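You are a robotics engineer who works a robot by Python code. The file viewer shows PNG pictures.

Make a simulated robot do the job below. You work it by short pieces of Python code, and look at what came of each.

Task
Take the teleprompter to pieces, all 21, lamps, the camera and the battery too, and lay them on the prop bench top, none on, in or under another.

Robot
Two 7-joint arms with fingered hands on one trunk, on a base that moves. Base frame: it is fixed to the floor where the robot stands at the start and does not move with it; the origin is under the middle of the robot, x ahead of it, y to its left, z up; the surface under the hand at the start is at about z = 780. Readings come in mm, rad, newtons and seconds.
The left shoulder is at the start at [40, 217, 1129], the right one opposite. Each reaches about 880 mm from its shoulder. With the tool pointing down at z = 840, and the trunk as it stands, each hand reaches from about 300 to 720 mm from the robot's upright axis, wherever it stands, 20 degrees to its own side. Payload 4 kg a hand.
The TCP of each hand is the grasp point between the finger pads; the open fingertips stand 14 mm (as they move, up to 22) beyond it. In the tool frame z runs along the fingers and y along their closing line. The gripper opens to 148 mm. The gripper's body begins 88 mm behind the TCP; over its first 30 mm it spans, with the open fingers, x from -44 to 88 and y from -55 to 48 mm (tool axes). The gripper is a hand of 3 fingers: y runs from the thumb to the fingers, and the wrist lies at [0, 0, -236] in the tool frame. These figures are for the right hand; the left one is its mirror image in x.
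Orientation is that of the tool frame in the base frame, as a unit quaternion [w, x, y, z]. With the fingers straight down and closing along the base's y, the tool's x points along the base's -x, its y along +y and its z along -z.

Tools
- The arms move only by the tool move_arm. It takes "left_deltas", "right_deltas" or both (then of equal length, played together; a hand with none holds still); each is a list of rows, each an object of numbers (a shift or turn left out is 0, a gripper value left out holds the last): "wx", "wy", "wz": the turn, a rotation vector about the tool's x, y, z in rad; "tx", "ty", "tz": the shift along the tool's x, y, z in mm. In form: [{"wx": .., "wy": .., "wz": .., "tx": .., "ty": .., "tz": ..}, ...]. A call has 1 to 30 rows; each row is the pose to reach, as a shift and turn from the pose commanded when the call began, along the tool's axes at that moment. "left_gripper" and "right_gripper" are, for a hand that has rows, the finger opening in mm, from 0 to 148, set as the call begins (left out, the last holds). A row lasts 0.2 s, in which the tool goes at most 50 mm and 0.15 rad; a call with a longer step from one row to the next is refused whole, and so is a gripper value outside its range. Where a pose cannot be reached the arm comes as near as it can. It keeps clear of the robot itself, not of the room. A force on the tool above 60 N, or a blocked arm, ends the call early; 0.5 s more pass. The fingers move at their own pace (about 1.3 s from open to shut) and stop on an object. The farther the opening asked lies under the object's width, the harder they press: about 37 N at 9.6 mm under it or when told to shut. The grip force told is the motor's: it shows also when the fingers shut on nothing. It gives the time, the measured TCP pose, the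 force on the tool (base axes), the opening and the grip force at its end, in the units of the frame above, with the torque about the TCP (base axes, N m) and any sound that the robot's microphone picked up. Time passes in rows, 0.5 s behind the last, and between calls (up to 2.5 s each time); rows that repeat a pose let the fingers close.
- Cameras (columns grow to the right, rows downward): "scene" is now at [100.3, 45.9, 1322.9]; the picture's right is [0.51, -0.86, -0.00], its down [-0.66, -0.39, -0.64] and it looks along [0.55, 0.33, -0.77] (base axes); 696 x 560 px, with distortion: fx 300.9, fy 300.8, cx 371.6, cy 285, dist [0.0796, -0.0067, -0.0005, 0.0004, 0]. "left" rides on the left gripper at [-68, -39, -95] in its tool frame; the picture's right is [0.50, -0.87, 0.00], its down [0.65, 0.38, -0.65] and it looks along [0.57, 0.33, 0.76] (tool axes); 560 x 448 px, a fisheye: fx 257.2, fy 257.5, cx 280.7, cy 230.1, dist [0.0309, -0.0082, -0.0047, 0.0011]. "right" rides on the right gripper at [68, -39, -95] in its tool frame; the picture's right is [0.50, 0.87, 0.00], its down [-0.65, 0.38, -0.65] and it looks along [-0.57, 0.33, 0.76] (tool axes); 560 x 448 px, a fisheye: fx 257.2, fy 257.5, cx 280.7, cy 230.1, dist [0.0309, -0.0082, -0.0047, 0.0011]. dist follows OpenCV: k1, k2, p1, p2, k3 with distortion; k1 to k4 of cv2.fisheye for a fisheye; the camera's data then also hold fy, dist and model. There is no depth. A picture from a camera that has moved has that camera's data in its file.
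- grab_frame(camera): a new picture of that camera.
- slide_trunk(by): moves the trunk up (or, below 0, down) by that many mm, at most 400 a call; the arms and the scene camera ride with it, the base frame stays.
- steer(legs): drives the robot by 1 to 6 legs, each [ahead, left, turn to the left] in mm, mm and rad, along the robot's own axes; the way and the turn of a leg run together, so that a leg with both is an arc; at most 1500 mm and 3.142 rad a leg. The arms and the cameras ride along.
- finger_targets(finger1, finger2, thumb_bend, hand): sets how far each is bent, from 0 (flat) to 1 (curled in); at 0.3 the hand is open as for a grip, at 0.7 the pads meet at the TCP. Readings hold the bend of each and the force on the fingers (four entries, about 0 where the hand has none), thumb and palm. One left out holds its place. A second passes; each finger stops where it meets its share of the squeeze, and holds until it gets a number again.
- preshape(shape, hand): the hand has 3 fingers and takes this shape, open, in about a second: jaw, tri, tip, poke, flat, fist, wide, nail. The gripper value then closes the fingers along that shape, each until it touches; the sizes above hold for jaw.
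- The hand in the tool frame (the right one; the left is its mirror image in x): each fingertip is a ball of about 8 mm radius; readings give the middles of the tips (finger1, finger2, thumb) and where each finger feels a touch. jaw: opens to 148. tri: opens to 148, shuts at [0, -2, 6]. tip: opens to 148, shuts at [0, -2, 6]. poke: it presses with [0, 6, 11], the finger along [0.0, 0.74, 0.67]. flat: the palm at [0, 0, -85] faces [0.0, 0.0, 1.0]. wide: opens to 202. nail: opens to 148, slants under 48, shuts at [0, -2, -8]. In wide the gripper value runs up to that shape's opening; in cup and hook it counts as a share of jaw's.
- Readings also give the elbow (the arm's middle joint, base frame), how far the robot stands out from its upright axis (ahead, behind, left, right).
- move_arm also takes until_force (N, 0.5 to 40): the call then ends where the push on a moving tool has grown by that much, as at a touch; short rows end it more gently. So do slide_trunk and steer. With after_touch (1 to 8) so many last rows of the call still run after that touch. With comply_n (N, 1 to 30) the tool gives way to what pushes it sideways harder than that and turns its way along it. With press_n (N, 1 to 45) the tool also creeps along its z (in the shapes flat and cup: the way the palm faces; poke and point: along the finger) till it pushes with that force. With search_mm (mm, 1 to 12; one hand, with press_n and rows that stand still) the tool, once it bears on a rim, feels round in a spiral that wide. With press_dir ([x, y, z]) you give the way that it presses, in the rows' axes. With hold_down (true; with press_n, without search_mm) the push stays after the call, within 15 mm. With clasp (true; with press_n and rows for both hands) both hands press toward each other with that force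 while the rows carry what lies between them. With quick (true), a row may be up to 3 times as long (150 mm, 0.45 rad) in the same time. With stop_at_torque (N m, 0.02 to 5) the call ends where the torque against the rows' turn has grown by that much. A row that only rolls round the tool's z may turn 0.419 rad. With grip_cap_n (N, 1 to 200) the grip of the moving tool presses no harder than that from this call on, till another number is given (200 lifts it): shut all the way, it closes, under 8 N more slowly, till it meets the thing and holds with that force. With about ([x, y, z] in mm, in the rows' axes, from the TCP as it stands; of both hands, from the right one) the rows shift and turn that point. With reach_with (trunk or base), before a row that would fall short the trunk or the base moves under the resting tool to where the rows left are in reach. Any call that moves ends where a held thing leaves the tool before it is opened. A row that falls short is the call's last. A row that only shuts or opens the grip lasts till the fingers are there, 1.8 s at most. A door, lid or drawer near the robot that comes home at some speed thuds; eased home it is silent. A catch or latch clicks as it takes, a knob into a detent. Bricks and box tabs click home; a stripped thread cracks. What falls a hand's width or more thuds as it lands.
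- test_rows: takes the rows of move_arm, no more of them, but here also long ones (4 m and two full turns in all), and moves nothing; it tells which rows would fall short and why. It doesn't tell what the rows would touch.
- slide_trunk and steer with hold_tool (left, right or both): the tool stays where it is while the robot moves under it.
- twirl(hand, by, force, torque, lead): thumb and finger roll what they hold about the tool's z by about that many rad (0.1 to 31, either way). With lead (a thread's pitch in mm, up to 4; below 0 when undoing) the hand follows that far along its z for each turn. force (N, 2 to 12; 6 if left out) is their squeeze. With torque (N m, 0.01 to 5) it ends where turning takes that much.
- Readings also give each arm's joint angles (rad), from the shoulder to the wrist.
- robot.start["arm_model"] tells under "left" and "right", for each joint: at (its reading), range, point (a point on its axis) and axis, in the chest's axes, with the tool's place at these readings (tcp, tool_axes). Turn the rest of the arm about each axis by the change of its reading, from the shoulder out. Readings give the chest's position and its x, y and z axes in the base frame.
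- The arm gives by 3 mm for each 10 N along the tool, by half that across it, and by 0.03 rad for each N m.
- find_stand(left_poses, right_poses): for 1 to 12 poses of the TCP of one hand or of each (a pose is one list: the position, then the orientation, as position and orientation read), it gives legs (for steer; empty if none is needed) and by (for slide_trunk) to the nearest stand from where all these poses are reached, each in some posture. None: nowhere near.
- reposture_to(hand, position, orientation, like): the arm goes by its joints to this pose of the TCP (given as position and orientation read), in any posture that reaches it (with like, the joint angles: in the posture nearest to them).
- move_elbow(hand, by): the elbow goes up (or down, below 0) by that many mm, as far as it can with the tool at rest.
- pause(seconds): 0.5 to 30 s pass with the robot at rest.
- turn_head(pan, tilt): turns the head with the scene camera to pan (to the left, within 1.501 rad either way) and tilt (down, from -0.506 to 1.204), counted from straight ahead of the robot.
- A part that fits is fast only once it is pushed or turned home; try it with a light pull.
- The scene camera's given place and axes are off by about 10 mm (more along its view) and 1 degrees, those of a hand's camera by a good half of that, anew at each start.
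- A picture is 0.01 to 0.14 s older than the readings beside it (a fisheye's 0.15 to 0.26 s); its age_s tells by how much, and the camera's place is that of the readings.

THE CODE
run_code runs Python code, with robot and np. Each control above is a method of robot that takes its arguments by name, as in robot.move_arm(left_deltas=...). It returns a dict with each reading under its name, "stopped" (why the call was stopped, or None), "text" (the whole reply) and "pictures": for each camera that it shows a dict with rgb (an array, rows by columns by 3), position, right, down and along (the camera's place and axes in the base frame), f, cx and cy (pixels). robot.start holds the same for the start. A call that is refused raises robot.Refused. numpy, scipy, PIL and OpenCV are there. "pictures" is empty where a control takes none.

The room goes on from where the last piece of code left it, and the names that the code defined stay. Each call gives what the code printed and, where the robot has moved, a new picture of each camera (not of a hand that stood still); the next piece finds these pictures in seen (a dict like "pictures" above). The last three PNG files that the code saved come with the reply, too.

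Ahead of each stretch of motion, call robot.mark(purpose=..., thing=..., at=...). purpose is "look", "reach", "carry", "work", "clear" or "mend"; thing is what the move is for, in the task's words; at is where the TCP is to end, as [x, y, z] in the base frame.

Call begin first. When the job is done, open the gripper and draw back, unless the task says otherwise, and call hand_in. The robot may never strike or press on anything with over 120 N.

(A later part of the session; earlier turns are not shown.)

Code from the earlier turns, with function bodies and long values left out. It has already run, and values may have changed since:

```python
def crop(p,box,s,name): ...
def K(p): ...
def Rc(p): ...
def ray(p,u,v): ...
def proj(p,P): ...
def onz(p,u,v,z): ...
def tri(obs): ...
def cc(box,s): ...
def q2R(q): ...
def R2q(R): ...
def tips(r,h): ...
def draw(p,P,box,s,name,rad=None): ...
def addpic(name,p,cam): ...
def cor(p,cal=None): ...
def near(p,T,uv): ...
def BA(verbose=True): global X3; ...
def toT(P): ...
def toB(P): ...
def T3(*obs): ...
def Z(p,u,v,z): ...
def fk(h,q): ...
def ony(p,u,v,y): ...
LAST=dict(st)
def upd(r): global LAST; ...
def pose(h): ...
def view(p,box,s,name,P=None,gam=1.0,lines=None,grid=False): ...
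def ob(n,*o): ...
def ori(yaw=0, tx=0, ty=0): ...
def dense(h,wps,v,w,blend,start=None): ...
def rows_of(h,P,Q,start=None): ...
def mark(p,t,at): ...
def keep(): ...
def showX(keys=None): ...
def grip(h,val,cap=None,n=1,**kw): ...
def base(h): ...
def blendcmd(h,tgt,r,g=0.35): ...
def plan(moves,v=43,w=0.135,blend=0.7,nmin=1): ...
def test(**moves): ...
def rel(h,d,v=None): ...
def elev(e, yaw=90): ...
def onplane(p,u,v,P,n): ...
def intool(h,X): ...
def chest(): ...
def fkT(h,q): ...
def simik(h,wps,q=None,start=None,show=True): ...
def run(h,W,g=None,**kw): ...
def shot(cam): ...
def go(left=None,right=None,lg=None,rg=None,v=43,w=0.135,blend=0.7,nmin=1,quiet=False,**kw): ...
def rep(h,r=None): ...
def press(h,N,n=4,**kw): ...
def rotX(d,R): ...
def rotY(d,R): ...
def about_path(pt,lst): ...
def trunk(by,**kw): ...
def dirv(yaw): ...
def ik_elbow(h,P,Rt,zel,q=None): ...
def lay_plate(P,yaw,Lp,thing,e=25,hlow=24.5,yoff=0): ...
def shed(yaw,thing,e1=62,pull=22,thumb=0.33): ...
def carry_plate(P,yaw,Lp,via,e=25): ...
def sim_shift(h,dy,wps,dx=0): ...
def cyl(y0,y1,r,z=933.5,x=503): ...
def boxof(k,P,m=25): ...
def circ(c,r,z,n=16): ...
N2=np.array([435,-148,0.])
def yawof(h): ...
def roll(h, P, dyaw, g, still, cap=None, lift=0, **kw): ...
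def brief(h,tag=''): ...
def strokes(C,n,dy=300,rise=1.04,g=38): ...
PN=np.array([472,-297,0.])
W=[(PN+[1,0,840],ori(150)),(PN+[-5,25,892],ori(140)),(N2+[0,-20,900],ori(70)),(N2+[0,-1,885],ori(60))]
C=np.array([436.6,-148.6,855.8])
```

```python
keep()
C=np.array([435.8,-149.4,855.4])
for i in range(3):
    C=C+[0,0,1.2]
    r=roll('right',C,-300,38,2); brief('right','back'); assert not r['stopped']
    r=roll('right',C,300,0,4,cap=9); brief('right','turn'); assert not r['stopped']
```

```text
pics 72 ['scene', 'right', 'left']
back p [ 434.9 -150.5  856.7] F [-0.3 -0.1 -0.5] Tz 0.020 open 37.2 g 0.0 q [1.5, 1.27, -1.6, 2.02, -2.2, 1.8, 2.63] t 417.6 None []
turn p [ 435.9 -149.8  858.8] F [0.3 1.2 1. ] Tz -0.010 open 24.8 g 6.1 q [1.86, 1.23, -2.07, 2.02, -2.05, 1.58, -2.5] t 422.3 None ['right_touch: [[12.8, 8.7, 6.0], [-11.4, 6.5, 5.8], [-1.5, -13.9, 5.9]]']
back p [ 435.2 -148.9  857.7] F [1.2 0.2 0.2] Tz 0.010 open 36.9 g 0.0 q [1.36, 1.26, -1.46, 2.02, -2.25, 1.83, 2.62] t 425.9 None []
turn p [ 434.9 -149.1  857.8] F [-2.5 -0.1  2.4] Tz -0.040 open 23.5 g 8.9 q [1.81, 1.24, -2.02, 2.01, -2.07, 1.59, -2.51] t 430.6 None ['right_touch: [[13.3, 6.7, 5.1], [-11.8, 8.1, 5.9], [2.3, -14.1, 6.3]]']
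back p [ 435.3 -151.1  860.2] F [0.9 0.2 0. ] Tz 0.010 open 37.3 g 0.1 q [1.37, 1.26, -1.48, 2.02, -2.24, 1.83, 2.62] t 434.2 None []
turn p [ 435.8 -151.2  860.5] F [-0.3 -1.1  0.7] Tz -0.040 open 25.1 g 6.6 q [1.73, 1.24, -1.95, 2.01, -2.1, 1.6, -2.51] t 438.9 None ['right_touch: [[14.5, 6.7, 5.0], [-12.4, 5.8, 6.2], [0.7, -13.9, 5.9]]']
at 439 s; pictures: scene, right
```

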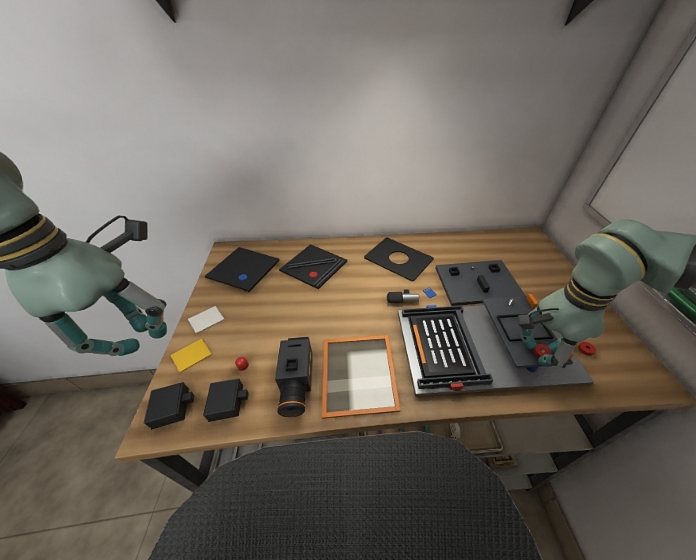

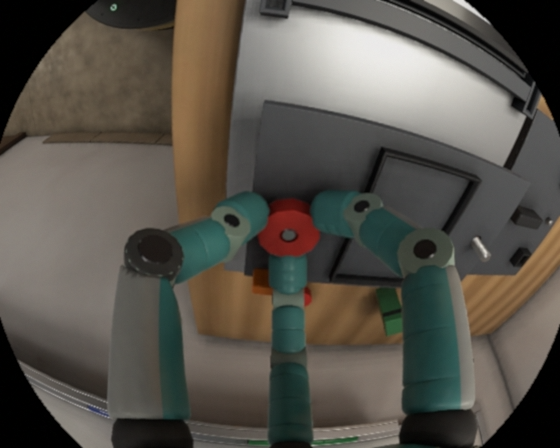

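```python
keep(); print(LAST['chest position'])
C=strokes(C-[0,0,0.5],3,rise=1.25)
```

```text
pics 73 ['scene', 'right', 'left']
[-38.5, 240.1, 1150.5]
back p [ 436.9 -149.8  861.4] F [-0.1  0.6  0. ] Tz 0.010 open 36.9 g 0.0 q [1.25, 1.26, -1.36, 2.02, -2.28, 1.84, 2.6] t 443.4 None []
turn 862.8 p [ 436.  -149.7  860.6] F [ 0.4  1.9 -4.4] Tz -0.050 open 24.7 g 8.4 q [1.63, 1.25, -1.82, 2.02, -2.14, 1.67, -2.54] t 448.1 None ['right_touch: [[12.5, 7.6, 4.7], [-12.5, 7.0, 5.7], [-1.8, -14.3, 5.7]]']
back p [ 435.3 -150.1  862.5] F [-0.1  0.3  0. ] Tz 0.000 open 37.5 g 0.0 q [1.11, 1.24, -1.18, 2.01, -2.35, 1.95, 2.55] t 451.8 None []
turn 864.0 p [ 435.2 -150.   863.6] F [-0.3 -0.4 -0.6] Tz 0.010 open 24.8 g 6.2 q [1.55, 1.26, -1.72, 2.02, -2.17, 1.7, -2.56] t 456.7 None ['right_touch: [[12.6, 6.3, 4.8], [-11.5, 8.0, 6.2], [1.0, -14.3, 6.6]]']
free?
at 457 s; pictures: scene, right
```

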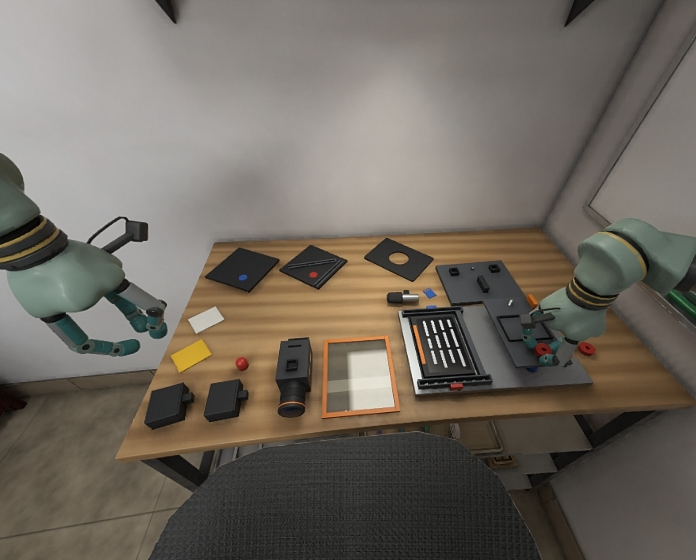

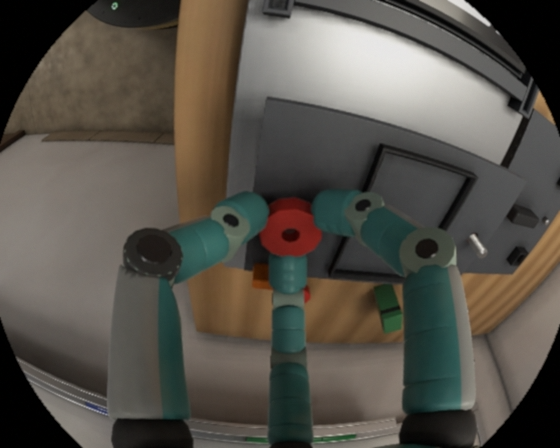

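```python
keep()
PN2=np.array([395,-292,0.])
mark('carry','near nut',PN2+[0,0,795])
r=go(right=[rel('right',[0,0,18],3)],until_force=4.5,rg=0,grip_cap_n=10)
W=[((425,-190,892),ori(230)),(PN2+[0,0,872],ori(185)),(PN2+[0,0,803],ori(180),25)]
q,_,_,el=simik('right',W); print(el[:,1].min())
if not r['stopped'] and el[:,1].min()>-342:
    r=run('right',W)
    r=go(right=[(PN2+[0,0,790],ori(180),2.0)],until_force=2)
```

```text
pics 74 ['scene', 'right', 'left']
right p [ 436.1 -149.7  882.6] z [0.0, 0.0, -1.0] F [-0.1 -0.3 -0.8] T [0.03, 0.01, 0.03] open 25.0 grip 7.2 stop 
   elbow [ 209.7 -314.1 1155.4] q [1.59, 1.27, -1.71, 2.02, -2.16, 1.75, -2.58] ff [6.4, 5.8, 0.0, 0.1, 5.4, 0.0] t 458.9 out [497.0, 276.0, 603.0, 626.0]
   >> right_touch: [[13.0, 7.8, 5.0], [-11.8, 8.1, 6.6], [1.0, -13.9, 4.8]]
err 0.0 q [1.4, 1.47, -1.76, 1.75, -2.07, 1.45, -1.7] margin [1.37, 1.06, 0.81, 0.51, 0.7, 1.07, 0.42] elbow [ 136.9 -338.4 1134.8] minY -341 minZ 1135
-340.62108934569204
14 rows: ['every row is in reach']
right p [ 394.6 -293.9  804.4] z [-0.0, 0.0, -1.0] F [-0.2  0.4  0.4] T [-0.02, 0.02, -0.01] open 25.0 grip 7.1 stop 
   elbow [ 130.2 -339.7 1134.7] q [1.35, 1.48, -1.7, 1.75, -2.08, 1.46, -1.71] ff [7.1, 5.8, 0.0, 0.1, 5.7, 0.0] t 462.4 out [497.0, 276.0, 602.0, 640.0]
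   >> right_touch: [[12.7, 7.2, 5.1], [-10.8, 8.7, 5.6], [1.5, -13.9, 5.1]]
right p [ 394.8 -293.3  796.4] z [-0.0, 0.0, -1.0] F [-0.6 -0.5  1.5] T [0.02, 0.03, 0.01] open 24.6 grip 8.1 stop stopped in row 8 (right hand): the force on the tool changed by as much as was asked; the commanded pose now l
   elbow [ 136.1 -337.5 1135.2] q [1.33, 1.47, -1.7, 1.74, -2.07, 1.43, -1.7] ff [7.9, 6.7, 0.0, 0.0, 6.4, 0.1] t 464.4 out [497.0, 276.0, 602.0, 639.0]
   >> right_touch: [[12.6, 8.0, 5.2], [-10.8, 8.1, 6.1], [1.6, -12.2, 4.2]]
at 464 s; pictures: scene, right
```

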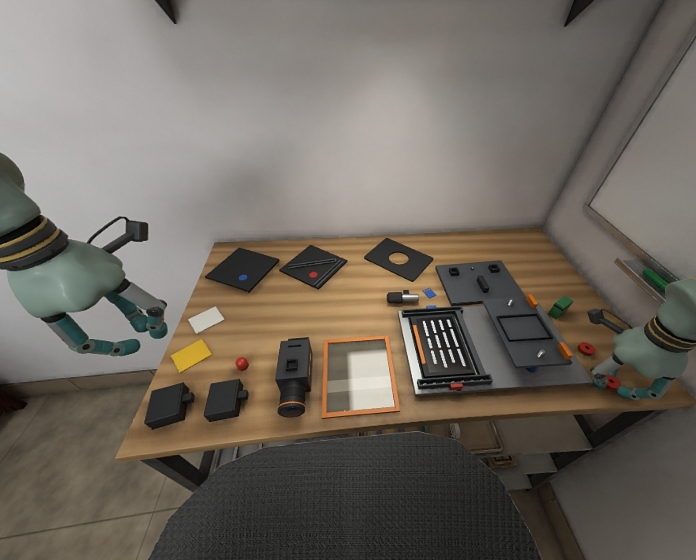

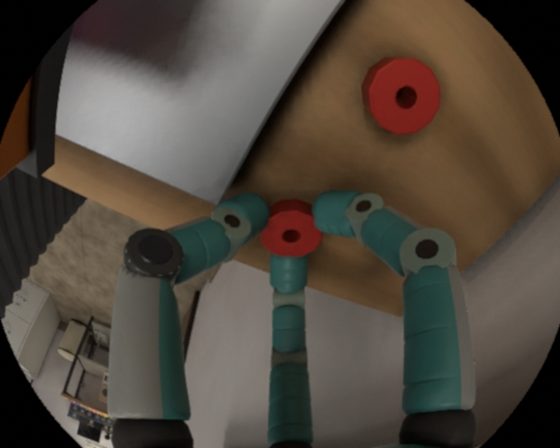

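```python
keep()
mark('clear','near nut',PN2+[0,0,880])
r=go(right=[rel('right',[0,-1.5,0])],rg=35,nmin=3)
W=[(PN2+[0,-1.5,835],ori(180),25),(PN2+[15,22,890],ori(180)),((504,-169,905),ori(180))]
simik('right',W)
mark('reach','sled',(504,-169,843))
r=run('right',W)
r=upd(robot.preshape(shape='wide',hand='right')); print(r['right_fingertips'],r['right_opening'])
```

```text
pics 75 ['scene', 'right', 'left']
right p [ 394.2 -294.5  795.8] z [-0.0, 0.0, -1.0] F [ 0.1 -0.1 -0.3] T [0.03, 0.0, 0.05] open 34.7 grip 0.0 stop 
   elbow [ 135.7 -337.1 1132.8] q [1.33, 1.48, -1.7, 1.75, -2.07, 1.43, -1.7] ff [0.1, 0.1, 0.0, 0.0, 0.0, 0.0] t 466.3 out [497.0, 276.0, 602.0, 640.0]
err 0.0 q [1.55, 1.13, -1.58, 1.71, -2.18, 1.88, -1.59] margin [1.42, 1.08, 0.86, 0.7, 0.68, 0.99, 1.24] elbow [ 255.3 -296.1 1147.7] minY -340 minZ 1131
9 rows: ['every row is in reach']
right p [ 503.1 -168.9  904.7] z [-0.0, -0.0, -1.0] F [-0.3  0.3  0.2] T [-0.03, -0.01, 0.0] open 35.1 grip 0.0 stop 
   elbow [ 249.6 -299.2 1147.2] q [1.53, 1.14, -1.54, 1.73, -2.2, 1.9, -1.59] ff [0.0, 0.0, 0.0, 0.0, 0.0, 0.0] t 468.6 out [566.0, 276.0, 603.0, 603.0]
[[93.9, 53.9, -11.4], [-93.9, 54.0, -10.7], [-0.1, -106.2, -9.6]] 175.7
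at 470 s; pictures: scene, right
```

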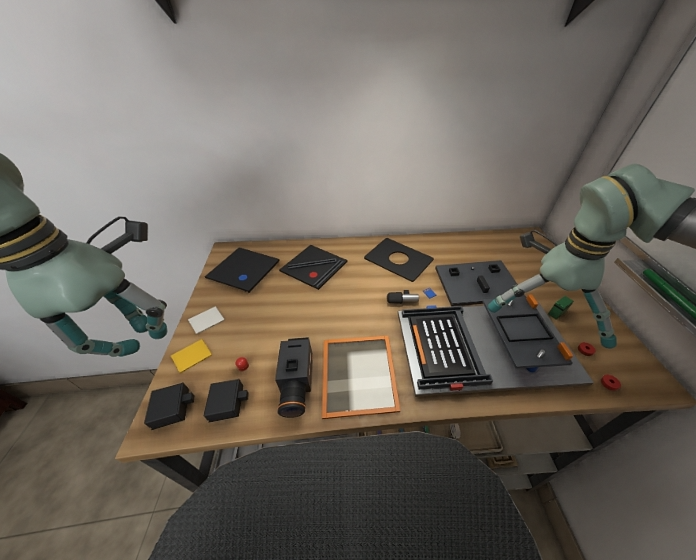

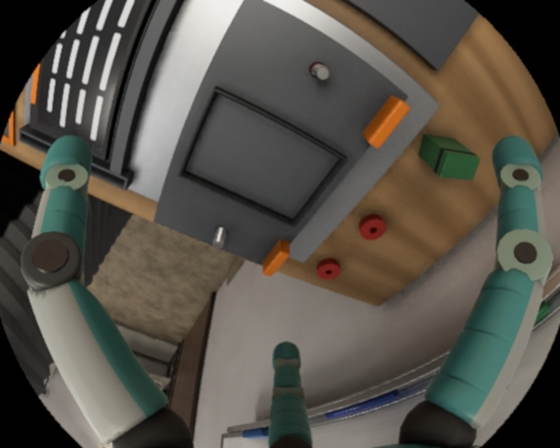

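```python
keep()
sl=[(415,-204,839),(592,-204,839),(592,-94,839),(415,-94,839)]
m1=view('R76',(140,0,450,290),3.5,'a.png',lines=[(sl[i],sl[(i+1)%4]) for i in range(4)],gam=0.7)
tg=[(583,144.5,779),(693,144.5,779),(693,321.5,779),(583,321.5,779)]; tt=[(582,342,779),(684,342,779),(684,498,779),(582,498,779)]
m2=view('S76',(170,225,450,430),4,'b.png',lines=[(q[i],q[(i+1)%4]) for i in range(4) for q in (tg,tt)],gam=0.8)
m3=view('S76',(475,280,590,385),9,'c.png',lines=[(sl[i],sl[(i+1)%4]) for i in range(4)],gam=0.7)
```

```text
pics 76 ['scene', 'right', 'left']
at 470 s; pictures: a.png, b.png, c.png
```

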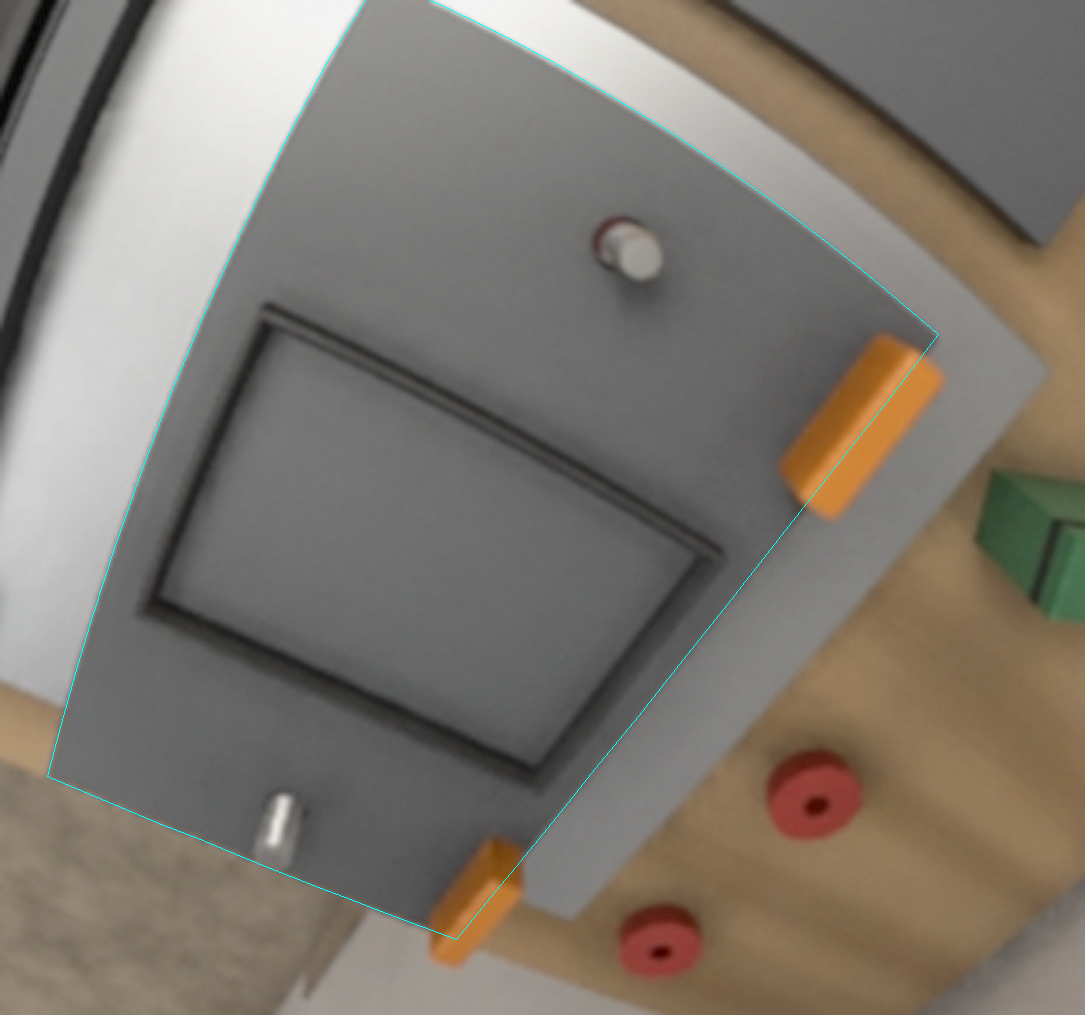

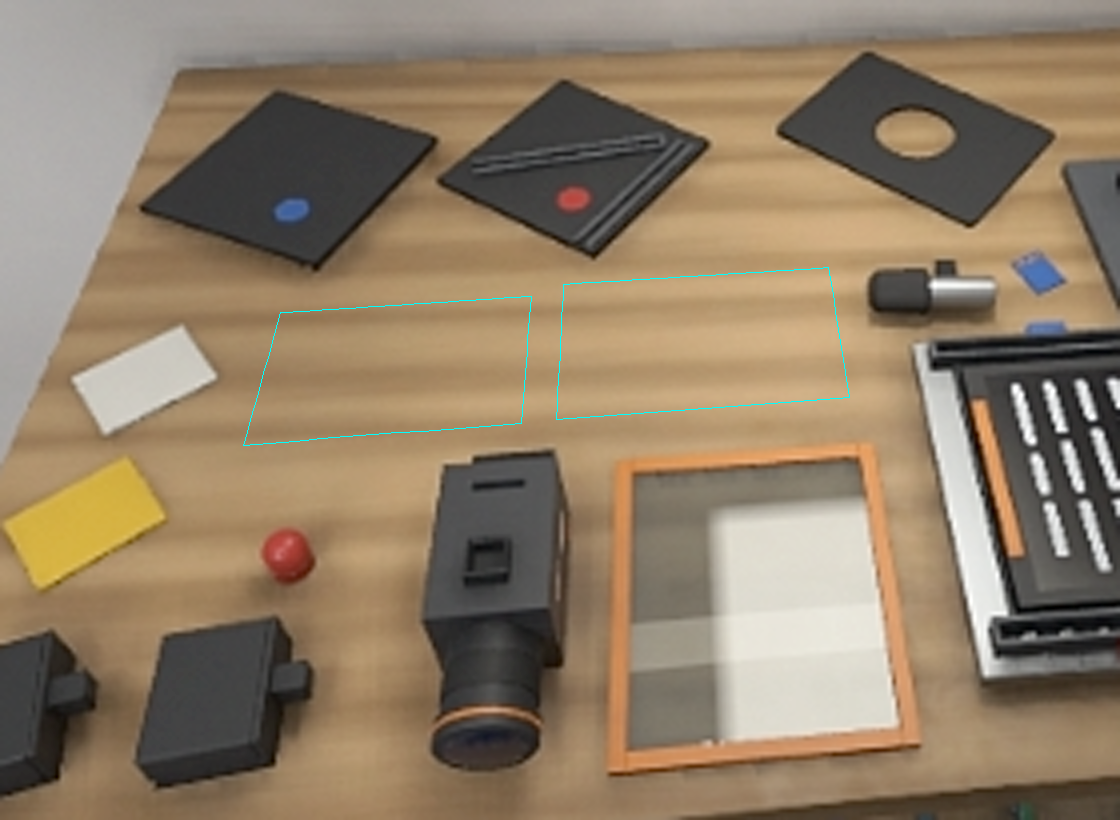

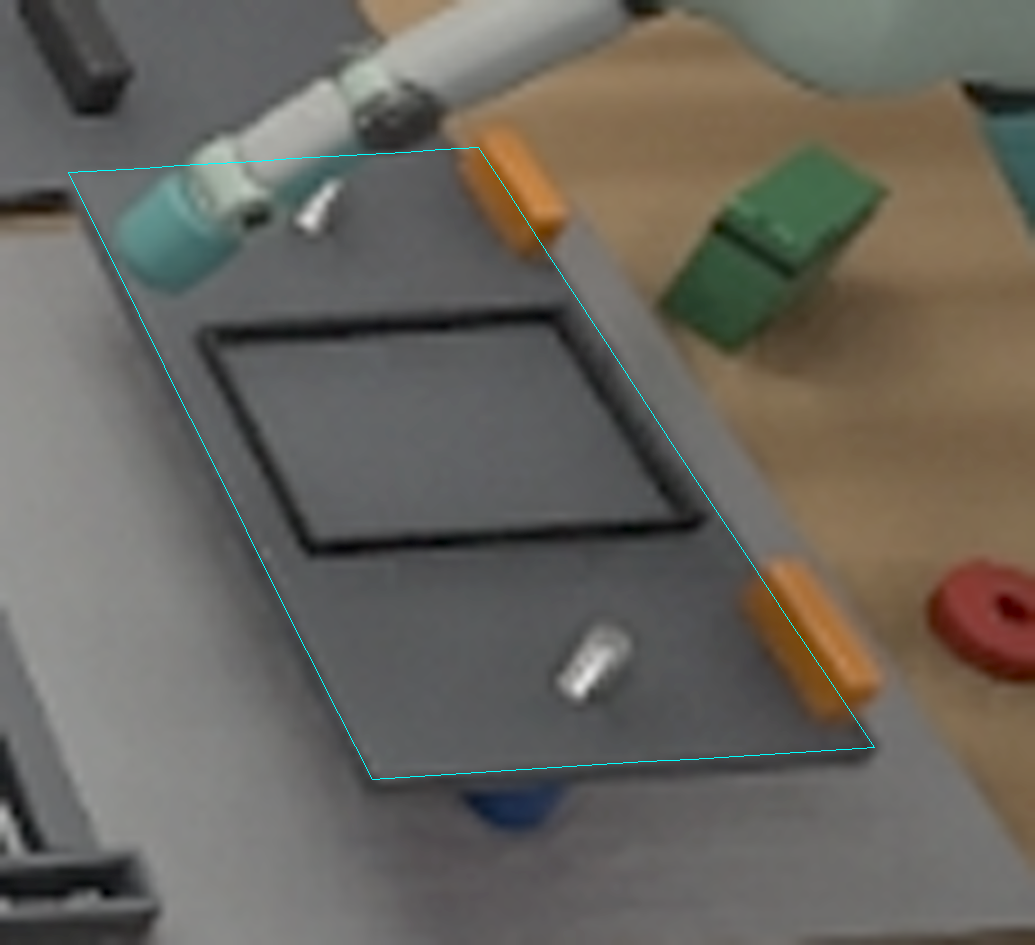

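```python
PS=np.array([503.7,-168.8,843.3])
mark('reach','sled',PS)
r=run('right',[(PS+[0,0,20],ori(180),20),(PS,ori(180),7)],g=172,until_force=4); print(r['right_fingertips']); print(tips(LAST,'right'))
```

```text
8 rows: ['every row is in reach']
right p [ 504.5 -169.7  841.8] z [-0.0, -0.0, -1.0] F [0.4 0.3 0.1] T [-0.01, 0.01, 0.0] open 172.1 grip 0.2 stop 
   elbow [ 251.9 -292.9 1121.2] q [1.38, 1.12, -1.54, 1.7, -2.2, 1.73, -1.53] ff [0.0, 0.0, 0.0, 0.1, 0.0, 0.0] t 472.8 out [567.0, 276.0, 603.0, 600.0]
[[81.4, 47.2, -1.2], [-80.6, 47.1, -2.4], [0.0, -93.7, -2.1]]
[[624.5 -20.7 842.9]
 [470.8 -72.1 844.5]
 [502.5  87.  843.7]]
at 473 s; pictures: scene, right
```

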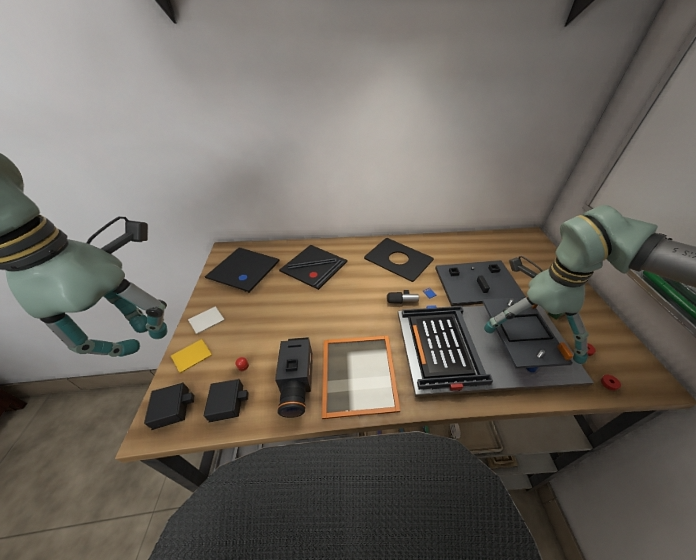

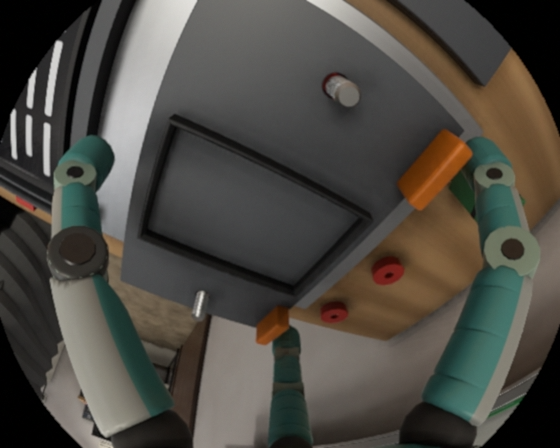

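```python
keep()
r=grip('right',120,cap=12,n=5); print(toT(tips(LAST,'right')) if False else [pose('right')[0]+pose('right')[1]@np.array(t) for t in LAST['right_fingertips']])
```

```text
pics 77 ['scene', 'right', 'left']
right p [ 505.  -172.7  842.2] z [0.0, 0.0, -1.0] F [-0.  -2.1  0.7] T [0.07, -0.01, 0.03] open 135.1 grip 11.9 stop 
   elbow [ 251.9 -292.9 1121.2] q [1.38, 1.13, -1.54, 1.7, -2.2, 1.73, -1.53] ff [9.3, 9.1, 0.0, 0.1, 13.7, 0.1] t 474.6 out [567.0, 276.0, 602.0, 601.0]
   >> right_touch: [[56.7, 32.3, 6.8], [-56.8, 31.4, 6.1], [0.2, -78.3, 2.2]]
   tips [[56.8, 36.9, 7.0], [-57.3, 36.5, 8.1], [0.5, -83.5, 5.1]]
[array([ 561.8, -209.6,  835.2]), array([ 447.7, -209.2,  834.1]), array([505.5, -89.2, 837.1])]
at 475 s; pictures: scene, right
```

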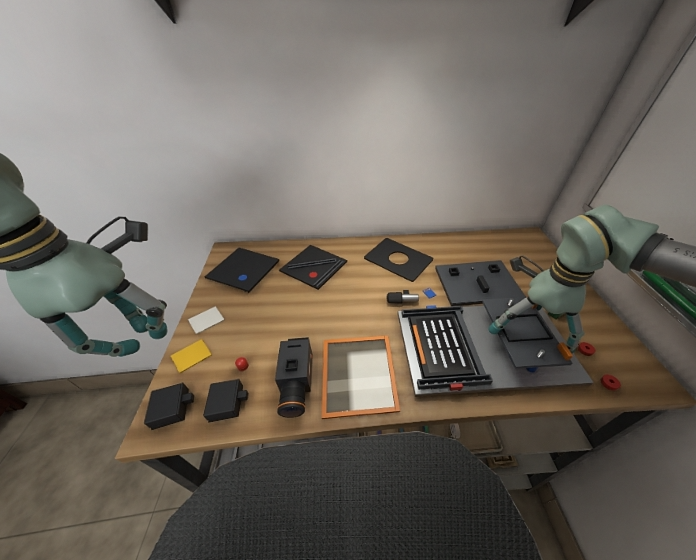

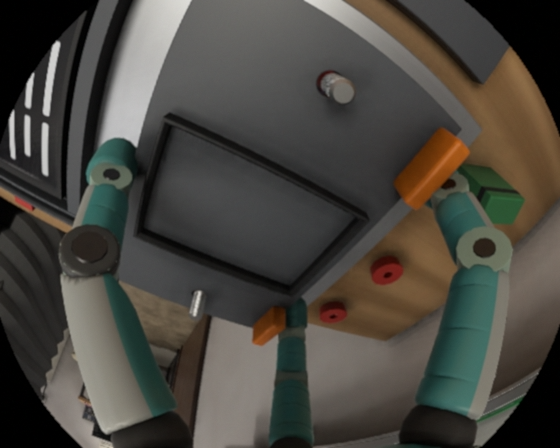

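```python
keep()
mark('carry','sled',(614,233,795))
r=go(right=[rel('right',[0.5,-2,3],2),rel('right',[0.5,-2.5,30],3.5)],until_force=8); print(r['right_fingertips'])
```

```text
pics 78 ['scene', 'right', 'left']
right p [ 504.2 -171.1  872.2] z [-0.0, -0.0, -1.0] F [ 0.8 -0.4 -2.8] T [-0.06, 0.02, -0.02] open 135.1 grip 12.5 stop 
   elbow [ 254.3 -296.9 1132.4] q [1.45, 1.13, -1.54, 1.71, -2.2, 1.8, -1.56] ff [8.3, 8.0, 0.0, 0.1, 15.6, 0.0] t 477.4 out [567.0, 276.0, 603.0, 602.0]
   >> right_touch: [[57.0, 29.5, 7.6], [-57.9, 27.4, 7.9], [-0.7, -81.0, 2.7]]
[[57.0, 35.6, 6.9], [-57.7, 33.7, 7.5], [-0.1, -86.3, 3.6]]
at 477 s; pictures: scene, right
```

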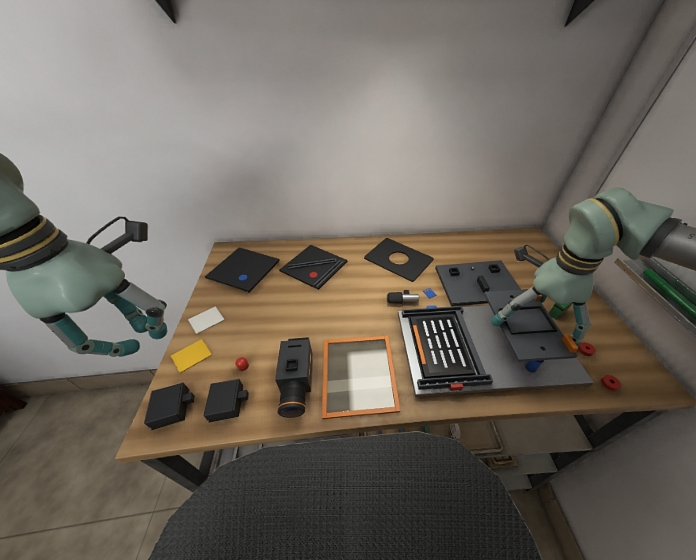

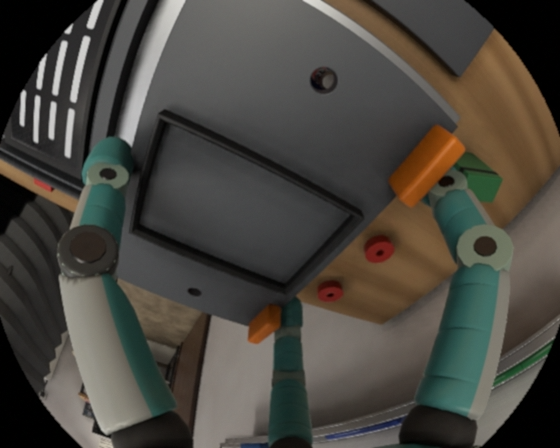

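```python
keep()
PS2=np.array([612,233,0.])
W=[((515,-130,888),ori(175),25),((590,130,885),ori(100),36),(PS2+[0,0,850],ori(90),30),(PS2+[0,0,805],ori(90),18)]
simik('right',W)
mark('carry','sled',PS2+[0,0,795])
r=run('right',W,w=0.12); print(r['right_fingertips'])
```

```text
pics 79 ['scene', 'right', 'left']
err 0.0 q [1.24, 0.06, -1.31, 1.05, -2.62, 1.96, 0.29] margin [1.5, 0.46, 1.02, 0.78, 0.25, 0.76, 1.43] elbow [ 423.3   27.  1042.2] minY -295 minZ 1042
20 rows: ['every row is in reach']
right p [612.6 231.7 807.1] z [0.01, 0.0, -1.0] F [-0.6  1.3 -2.3] T [0.01, 0.04, 0.0] open 134.5 grip 11.7 stop 
   elbow [ 425.7   16.9 1058.8] q [1.3, 0.09, -1.43, 1.09, -2.47, 1.87, 0.38] ff [8.3, 8.2, 0.1, 0.0, 15.6, 0.0] t 483.2 out [676.0, 276.0, 605.0, 291.0]
   >> right_touch: [[57.5, 28.9, 8.4], [-56.9, 27.9, 8.0], [0.6, -81.9, 3.7]]
[[56.7, 33.8, 7.9], [-57.1, 33.4, 7.4], [-0.5, -86.9, 4.3]]
at 483 s; pictures: scene, right
```

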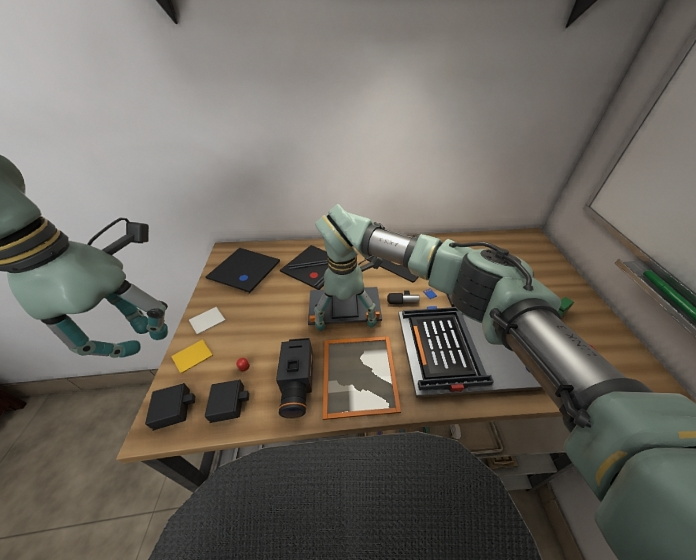

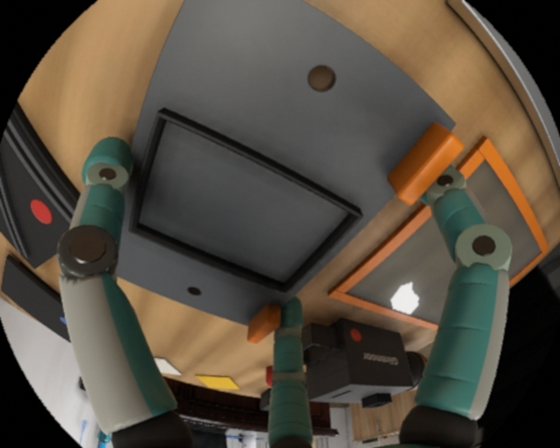

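```python
keep()
r=go(right=[(PS2+[0,0,789],ori(90),2.5)],until_force=3)
mark('clear','sled',PS2+[0,0,880])
r=grip('right',168,n=3)
```

```text
pics 80 ['scene', 'right', 'left']
right p [612.9 234.3 795.8] z [0.0, -0.0, -1.0] F [-0.   0.5  0.6] T [-0.06, 0.05, -0.01] open 134.4 grip 12.1 stop stopped in row 8 (right hand): the force on the tool changed by as much as was asked; the commanded pose now l
   elbow [ 428.2   20.5 1058.2] q [1.28, 0.08, -1.43, 1.06, -2.47, 1.85, 0.38] ff [8.7, 8.8, 0.1, 0.0, 15.7, 0.0] t 485.3 out [676.0, 276.0, 605.0, 287.0]
   >> right_touch: [[58.0, 28.7, 8.3], [-57.1, 27.6, 7.9], [0.3, -82.2, 4.3]]
right p [613.9 233.7 795.8] z [0.0, -0.0, -1.0] F [-0.  -0.2 -0.1] T [-0.03, 0.02, -0.01] open 167.4 grip 0.1 stop 
   elbow [ 426.2   20.4 1058.4] q [1.28, 0.08, -1.43, 1.06, -2.47, 1.85, 0.38] ff [0.0, 0.0, 0.1, 0.0, 0.1, 0.1] t 487.3 out [681.0, 276.0, 605.0, 286.0]
   tips [[79.6, 45.6, -0.4], [-78.3, 46.3, -0.1], [0.3, -91.7, 0.1]]
at 487 s; pictures: scene, right
```

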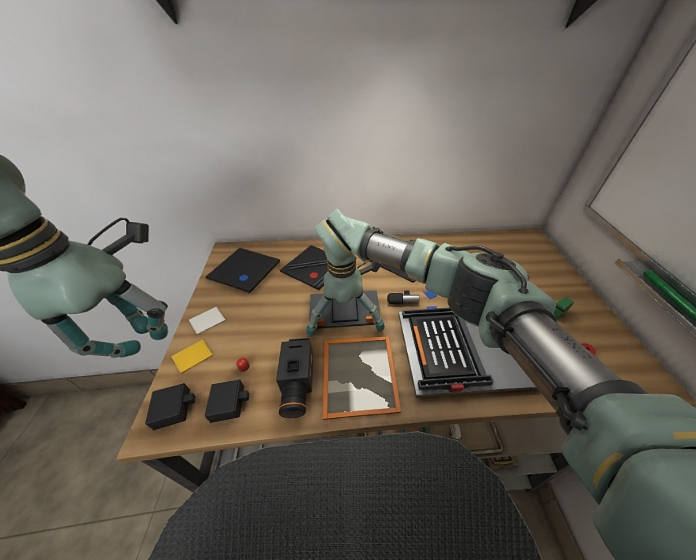

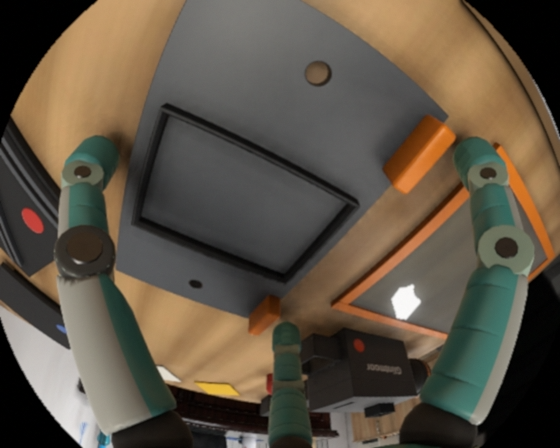

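```python
keep()
S1=np.array([572.8,-149.9,0]); S2=np.array([435.8,-149.4,0])
r=run('right',[rel('right',[0,0,45])],quiet=True)
mark('reach','far spacer',S1+[0,0,828])
W=[((605,190,885),ori(98)),(S1+[0,25,900],ori(148)),(S1+[0,0,870],ori(150),25),(S1+[0,0,829],ori(150),15)]
simik('right',W)
r=run('right',W,g=44); print(r['right_fingertips'])
```

```text
pics 81 ['scene', 'right', 'left']
4 rows: ['every row is in reach']
err 0.0 q [1.41, 0.91, -1.6, 1.38, -2.14, 1.67, -1.08] margin [1.43, 0.49, 0.95, 1.0, 0.43, 0.9, 1.9] elbow [ 315.9 -247.3 1115.1] minY -250 minZ 1083
16 rows: ['every row is in reach']
right p [ 571.  -151.1  828.5] z [-0.0, 0.0, -1.0] F [-1.1 -0.8 -0.3] T [0.01, -0.0, 0.02] open 43.0 grip 0.1 stop 
   elbow [ 310.3 -251.9 1117.1] q [1.42, 0.93, -1.61, 1.41, -2.13, 1.67, -1.07] ff [0.0, 0.1, 0.0, 0.1, 0.1, 0.0] t 492.7 out [648.0, 276.0, 603.0, 558.0]
[[24.7, 15.1, 6.7], [-25.4, 15.5, 6.1], [0.7, -30.8, 5.3]]
at 493 s; pictures: scene, right
```

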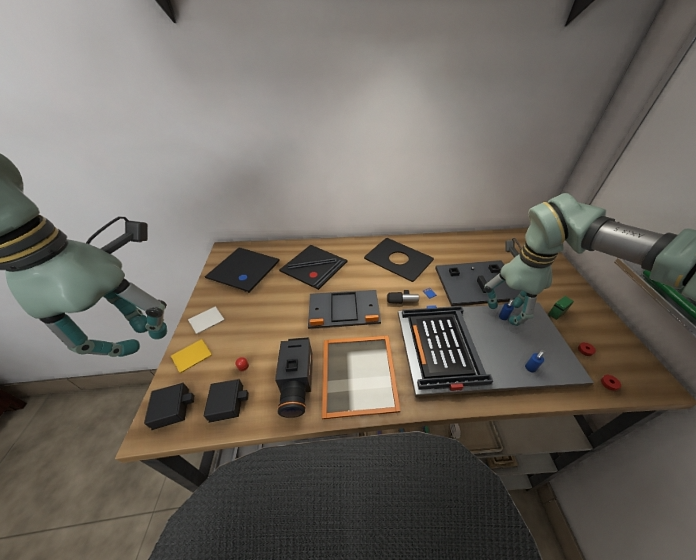

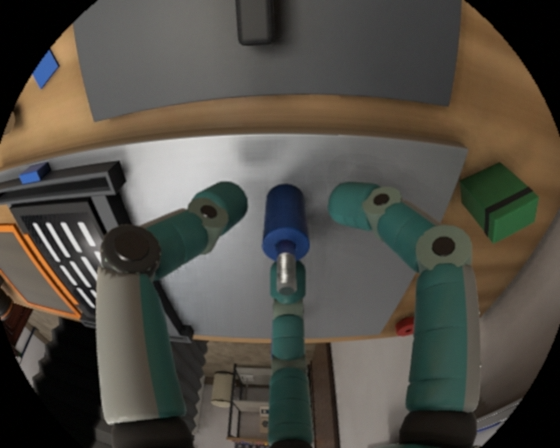

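```python
keep()
m=view('R82',(245,175,330,305),7,'a.png',P=circ(S1,9,835)+circ(S1,9,794)+[(S1[0],S1[1],856)],gam=0.7)
mark('carry','far spacer',(515,-296,815))
r=go(right=[(S1+[0.5,0.3,829],ori(150))],rg=0,nmin=5,grip_cap_n=9)
r=go(right=[rel('right',[0,0,10],3),rel('right',[0,0,74],5)],until_force=6)
```

```text
pics 82 ['scene', 'right', 'left']
right p [ 573.1 -149.6  827.2] z [-0.0, 0.0, -1.0] F [-2.  -1.   0.4] T [-0.0, 0.03, 0.03] open 16.3 grip 9.1 stop 
   elbow [ 313.9 -253.5 1114.9] q [1.42, 0.92, -1.61, 1.4, -2.13, 1.67, -1.07] ff [7.6, 8.6, 0.0, 0.1, 7.8, 0.0] t 495.2 out [649.0, 276.0, 603.0, 556.0]
   >> right_touch: [[8.9, 4.9, 6.5], [-9.4, 5.4, 5.7], [1.5, -10.2, 6.5]]
right p [ 574.  -149.5  902.4] z [-0.0, 0.0, -1.0] F [ 0.8  0.8 -1. ] T [0.01, -0.01, 0.0] open 17.2 grip 9.0 stop 
   elbow [ 307.9 -257.7 1155.5] q [1.59, 0.95, -1.64, 1.45, -2.13, 1.83, -1.13] ff [8.0, 8.0, 0.0, 0.0, 9.0, 0.0] t 499.4 out [649.0, 276.0, 603.0, 562.0]
   >> right_touch: [[10.1, 3.9, 6.0], [-9.1, 4.8, 6.0], [0.8, -10.1, 6.4]]
at 499 s; pictures: scene, right, a.png
```

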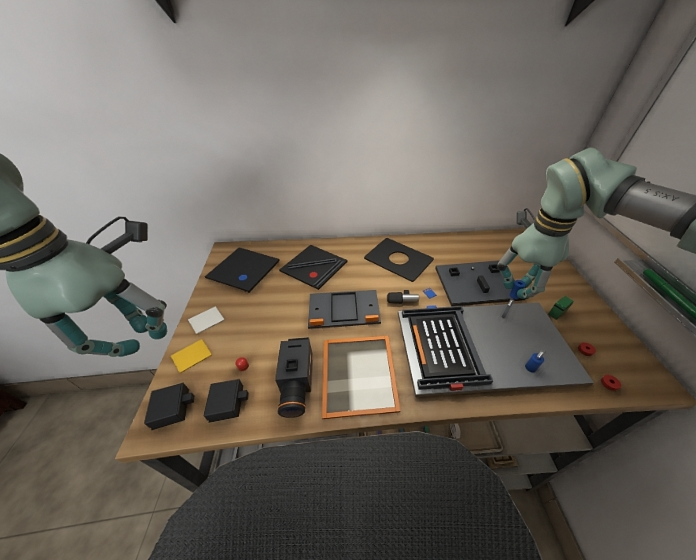

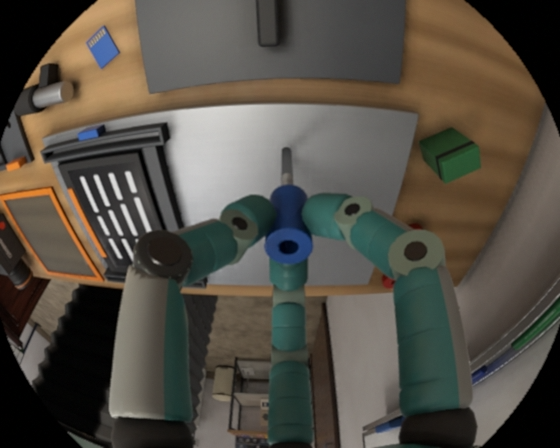

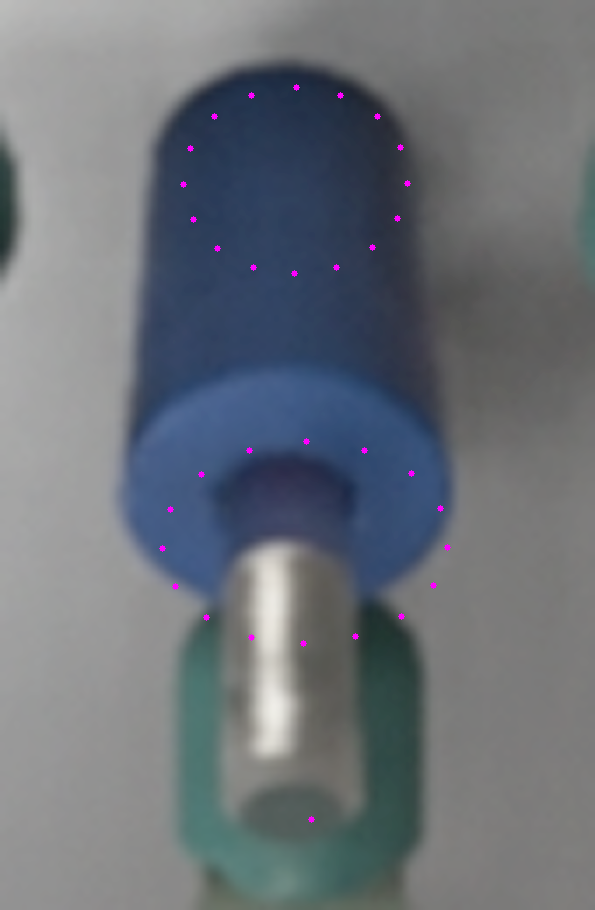

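```python
keep()
PP1=np.array([519,-296,0.])
W=[((545,-225,900),ori(150)),(PP1+[0,0,880],ori(150)),(PP1+[0,0,823],ori(150),22)]
simik('right',W)
mark('carry','far spacer',PP1+[0,0,814])
r=run('right',W,quiet=True)
r=go(right=[(PP1+[0,0,807],ori(150),2.0)],until_force=2)
```

```text
pics 83 ['scene', 'right', 'left']
err 0.0 q [1.42, 1.15, -1.66, 1.27, -2.04, 1.6, -1.4] margin [1.38, 1.33, 0.89, 1.09, 0.73, 1.03, 1.58] elbow [ 247.2 -299.9 1122.8] minY -303 minZ 1123
9 rows: ['every row is in reach']
right p [ 519.6 -295.3  812.6] z [0.0, 0.0, -1.0] F [-0.1  0.1  0.8] T [-0.02, 0.02, 0.01] open 17.1 grip 8.7 stop stopped in row 10 (right hand): the force on the tool changed by as much as was asked; the commanded pose now 
   elbow [ 243.7 -299.8 1116.5] q [1.39, 1.15, -1.64, 1.28, -2.04, 1.57, -1.38] ff [7.7, 8.4, 0.1, 0.0, 9.2, 0.0] t 504.1 out [597.0, 276.0, 603.0, 610.0]
   >> right_touch: [[8.9, 5.1, 6.0], [-8.9, 4.8, 6.0], [0.3, -10.7, 5.9]]
at 504 s; pictures: scene, right
```

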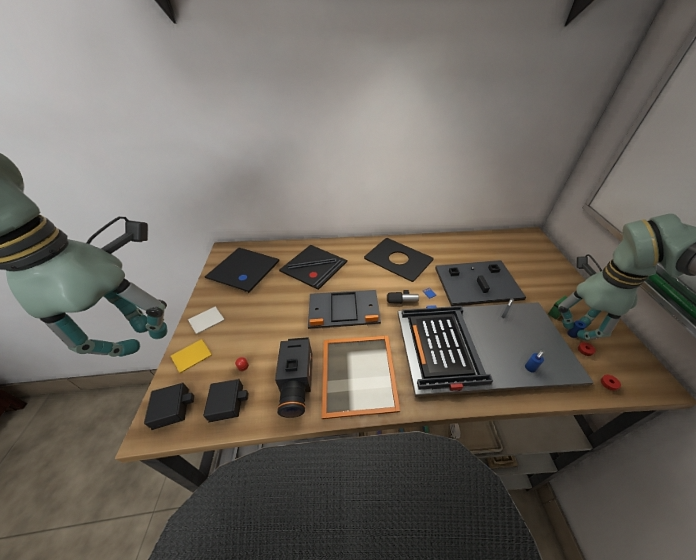

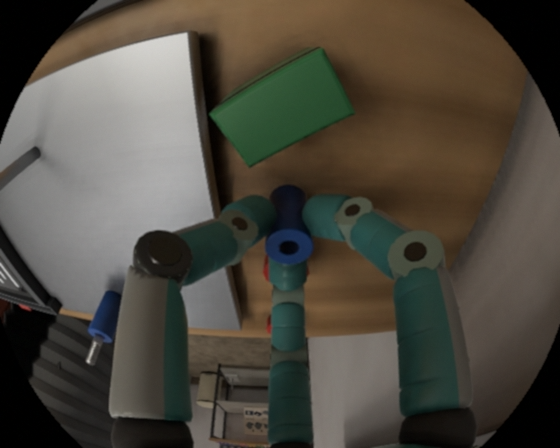

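```python
keep()
mark('clear','far spacer',PP1+[0,0,870])
r=grip('right',42,n=3)
mark('reach','near spacer',S2+[0,0,828])
W=[(PP1+[0,0,855],ori(150),25),(PP1+[-15,25,892],ori(150)),(S2+[5,-12,895],ori(150)),(S2+[0,0,868],ori(150),25),(S2+[0,0,829],ori(150),15)]
simik('right',W)
r=run('right',W); print(r['right_fingertips'])
```

```text
pics 84 ['scene', 'right', 'left']
right p [ 518.4 -296.1  811.3] z [0.0, 0.0, -1.0] F [-0.  -0.1  0.1] T [0.03, 0.0, -0.02] open 41.4 grip 0.0 stop 
   elbow [ 242.4 -300.8 1119.1] q [1.39, 1.16, -1.64, 1.29, -2.04, 1.56, -1.38] ff [0.0, 0.0, 0.1, 0.1, 0.0, 0.0] t 505.6 out [596.0, 276.0, 603.0, 611.0]
   tips [[25.4, 15.6, 5.3], [-24.4, 14.4, 6.2], [0.7, -29.2, 6.0]]
err 0.0 q [1.4, 1.23, -1.65, 1.97, -2.21, 1.64, -0.78] margin [1.4, 1.3, 0.91, 0.52, 0.65, 1.05, 1.6] elbow [ 218.1 -313.7 1124.8] minY -318 minZ 1118
12 rows: ['every row is in reach']
right p [ 436.5 -146.9  828.6] z [0.0, -0.0, -1.0] F [-0.1  0.3  0.7] T [0.01, 0.03, -0.01] open 41.4 grip 0.0 stop 
   elbow [ 216.2 -315.7 1119.8] q [1.37, 1.24, -1.62, 1.99, -2.23, 1.65, -0.77] ff [0.1, 0.0, 0.1, 0.1, 0.0, 0.1] t 508.4 out [512.0, 276.0, 603.0, 621.0]
[[25.4, 15.6, 5.3], [-24.4, 14.4, 6.2], [0.7, -29.2, 6.0]]
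at 508 s; pictures: scene, right
```

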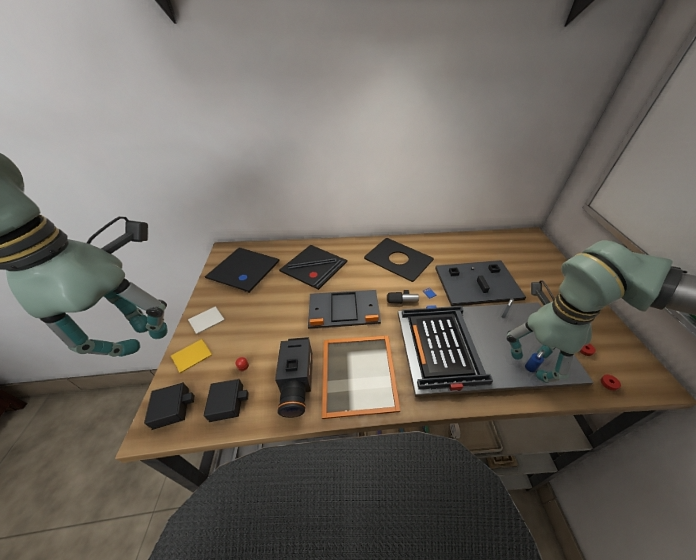

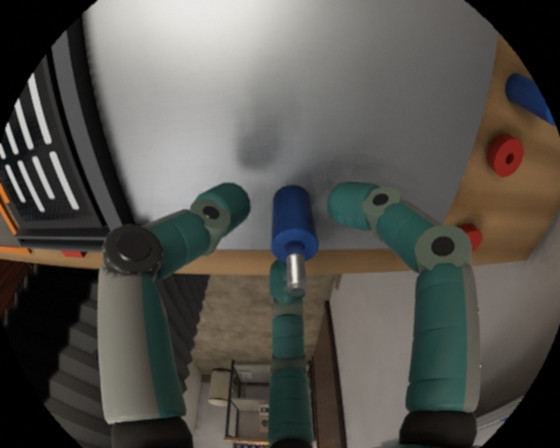

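```python
keep()
print(Z('S85',587,347.5,789),Z('S85',611.5,380,789),Z('R85',510,158,789))
mark('carry','near spacer',(434,-297,814))
r=go(right=[(S2+[0,-1.2,829],ori(150))],rg=0,nmin=5,grip_cap_n=9)
r=go(right=[rel('right',[0,0,10],3),rel('right',[0,0,74],5)],until_force=6)
```

```text
pics 85 ['scene', 'right', 'left']
[ 474.2 -299.2  789. ] [ 398.  -299.8  789. ] [ 474.  -298.1  789. ]
right p [ 435.8 -149.4  826.6] z [0.0, 0.0, -1.0] F [-1.   1.6  0.9] T [0.02, -0.02, -0.04] open 15.1 grip 9.6 stop 
   elbow [ 212.9 -315.9 1123.3] q [1.37, 1.24, -1.62, 1.99, -2.23, 1.64, -0.78] ff [8.7, 9.1, 0.0, 0.0, 8.5, 0.0] t 510.9 out [512.0, 276.0, 603.0, 622.0]
   >> right_touch: [[10.1, 5.1, 6.6], [-9.7, 6.8, 5.4], [1.3, -10.0, 5.2]]
right p [ 437.  -150.3  902.2] z [0.0, -0.0, -1.0] F [-0.4 -0.2 -0.9] T [0.03, 0.01, 0.05] open 15.3 grip 9.3 stop 
   elbow [ 210.3 -318.6 1148.2] q [1.54, 1.27, -1.58, 2.02, -2.19, 1.87, -0.89] ff [10.4, 8.3, 0.1, 0.0, 7.4, 0.0] t 515.1 out [513.0, 276.0, 603.0, 625.0]
   >> right_touch: [[8.9, 4.5, 5.7], [-7.7, 6.8, 6.3], [1.4, -9.8, 6.0]]
at 515 s; pictures: scene, right
```

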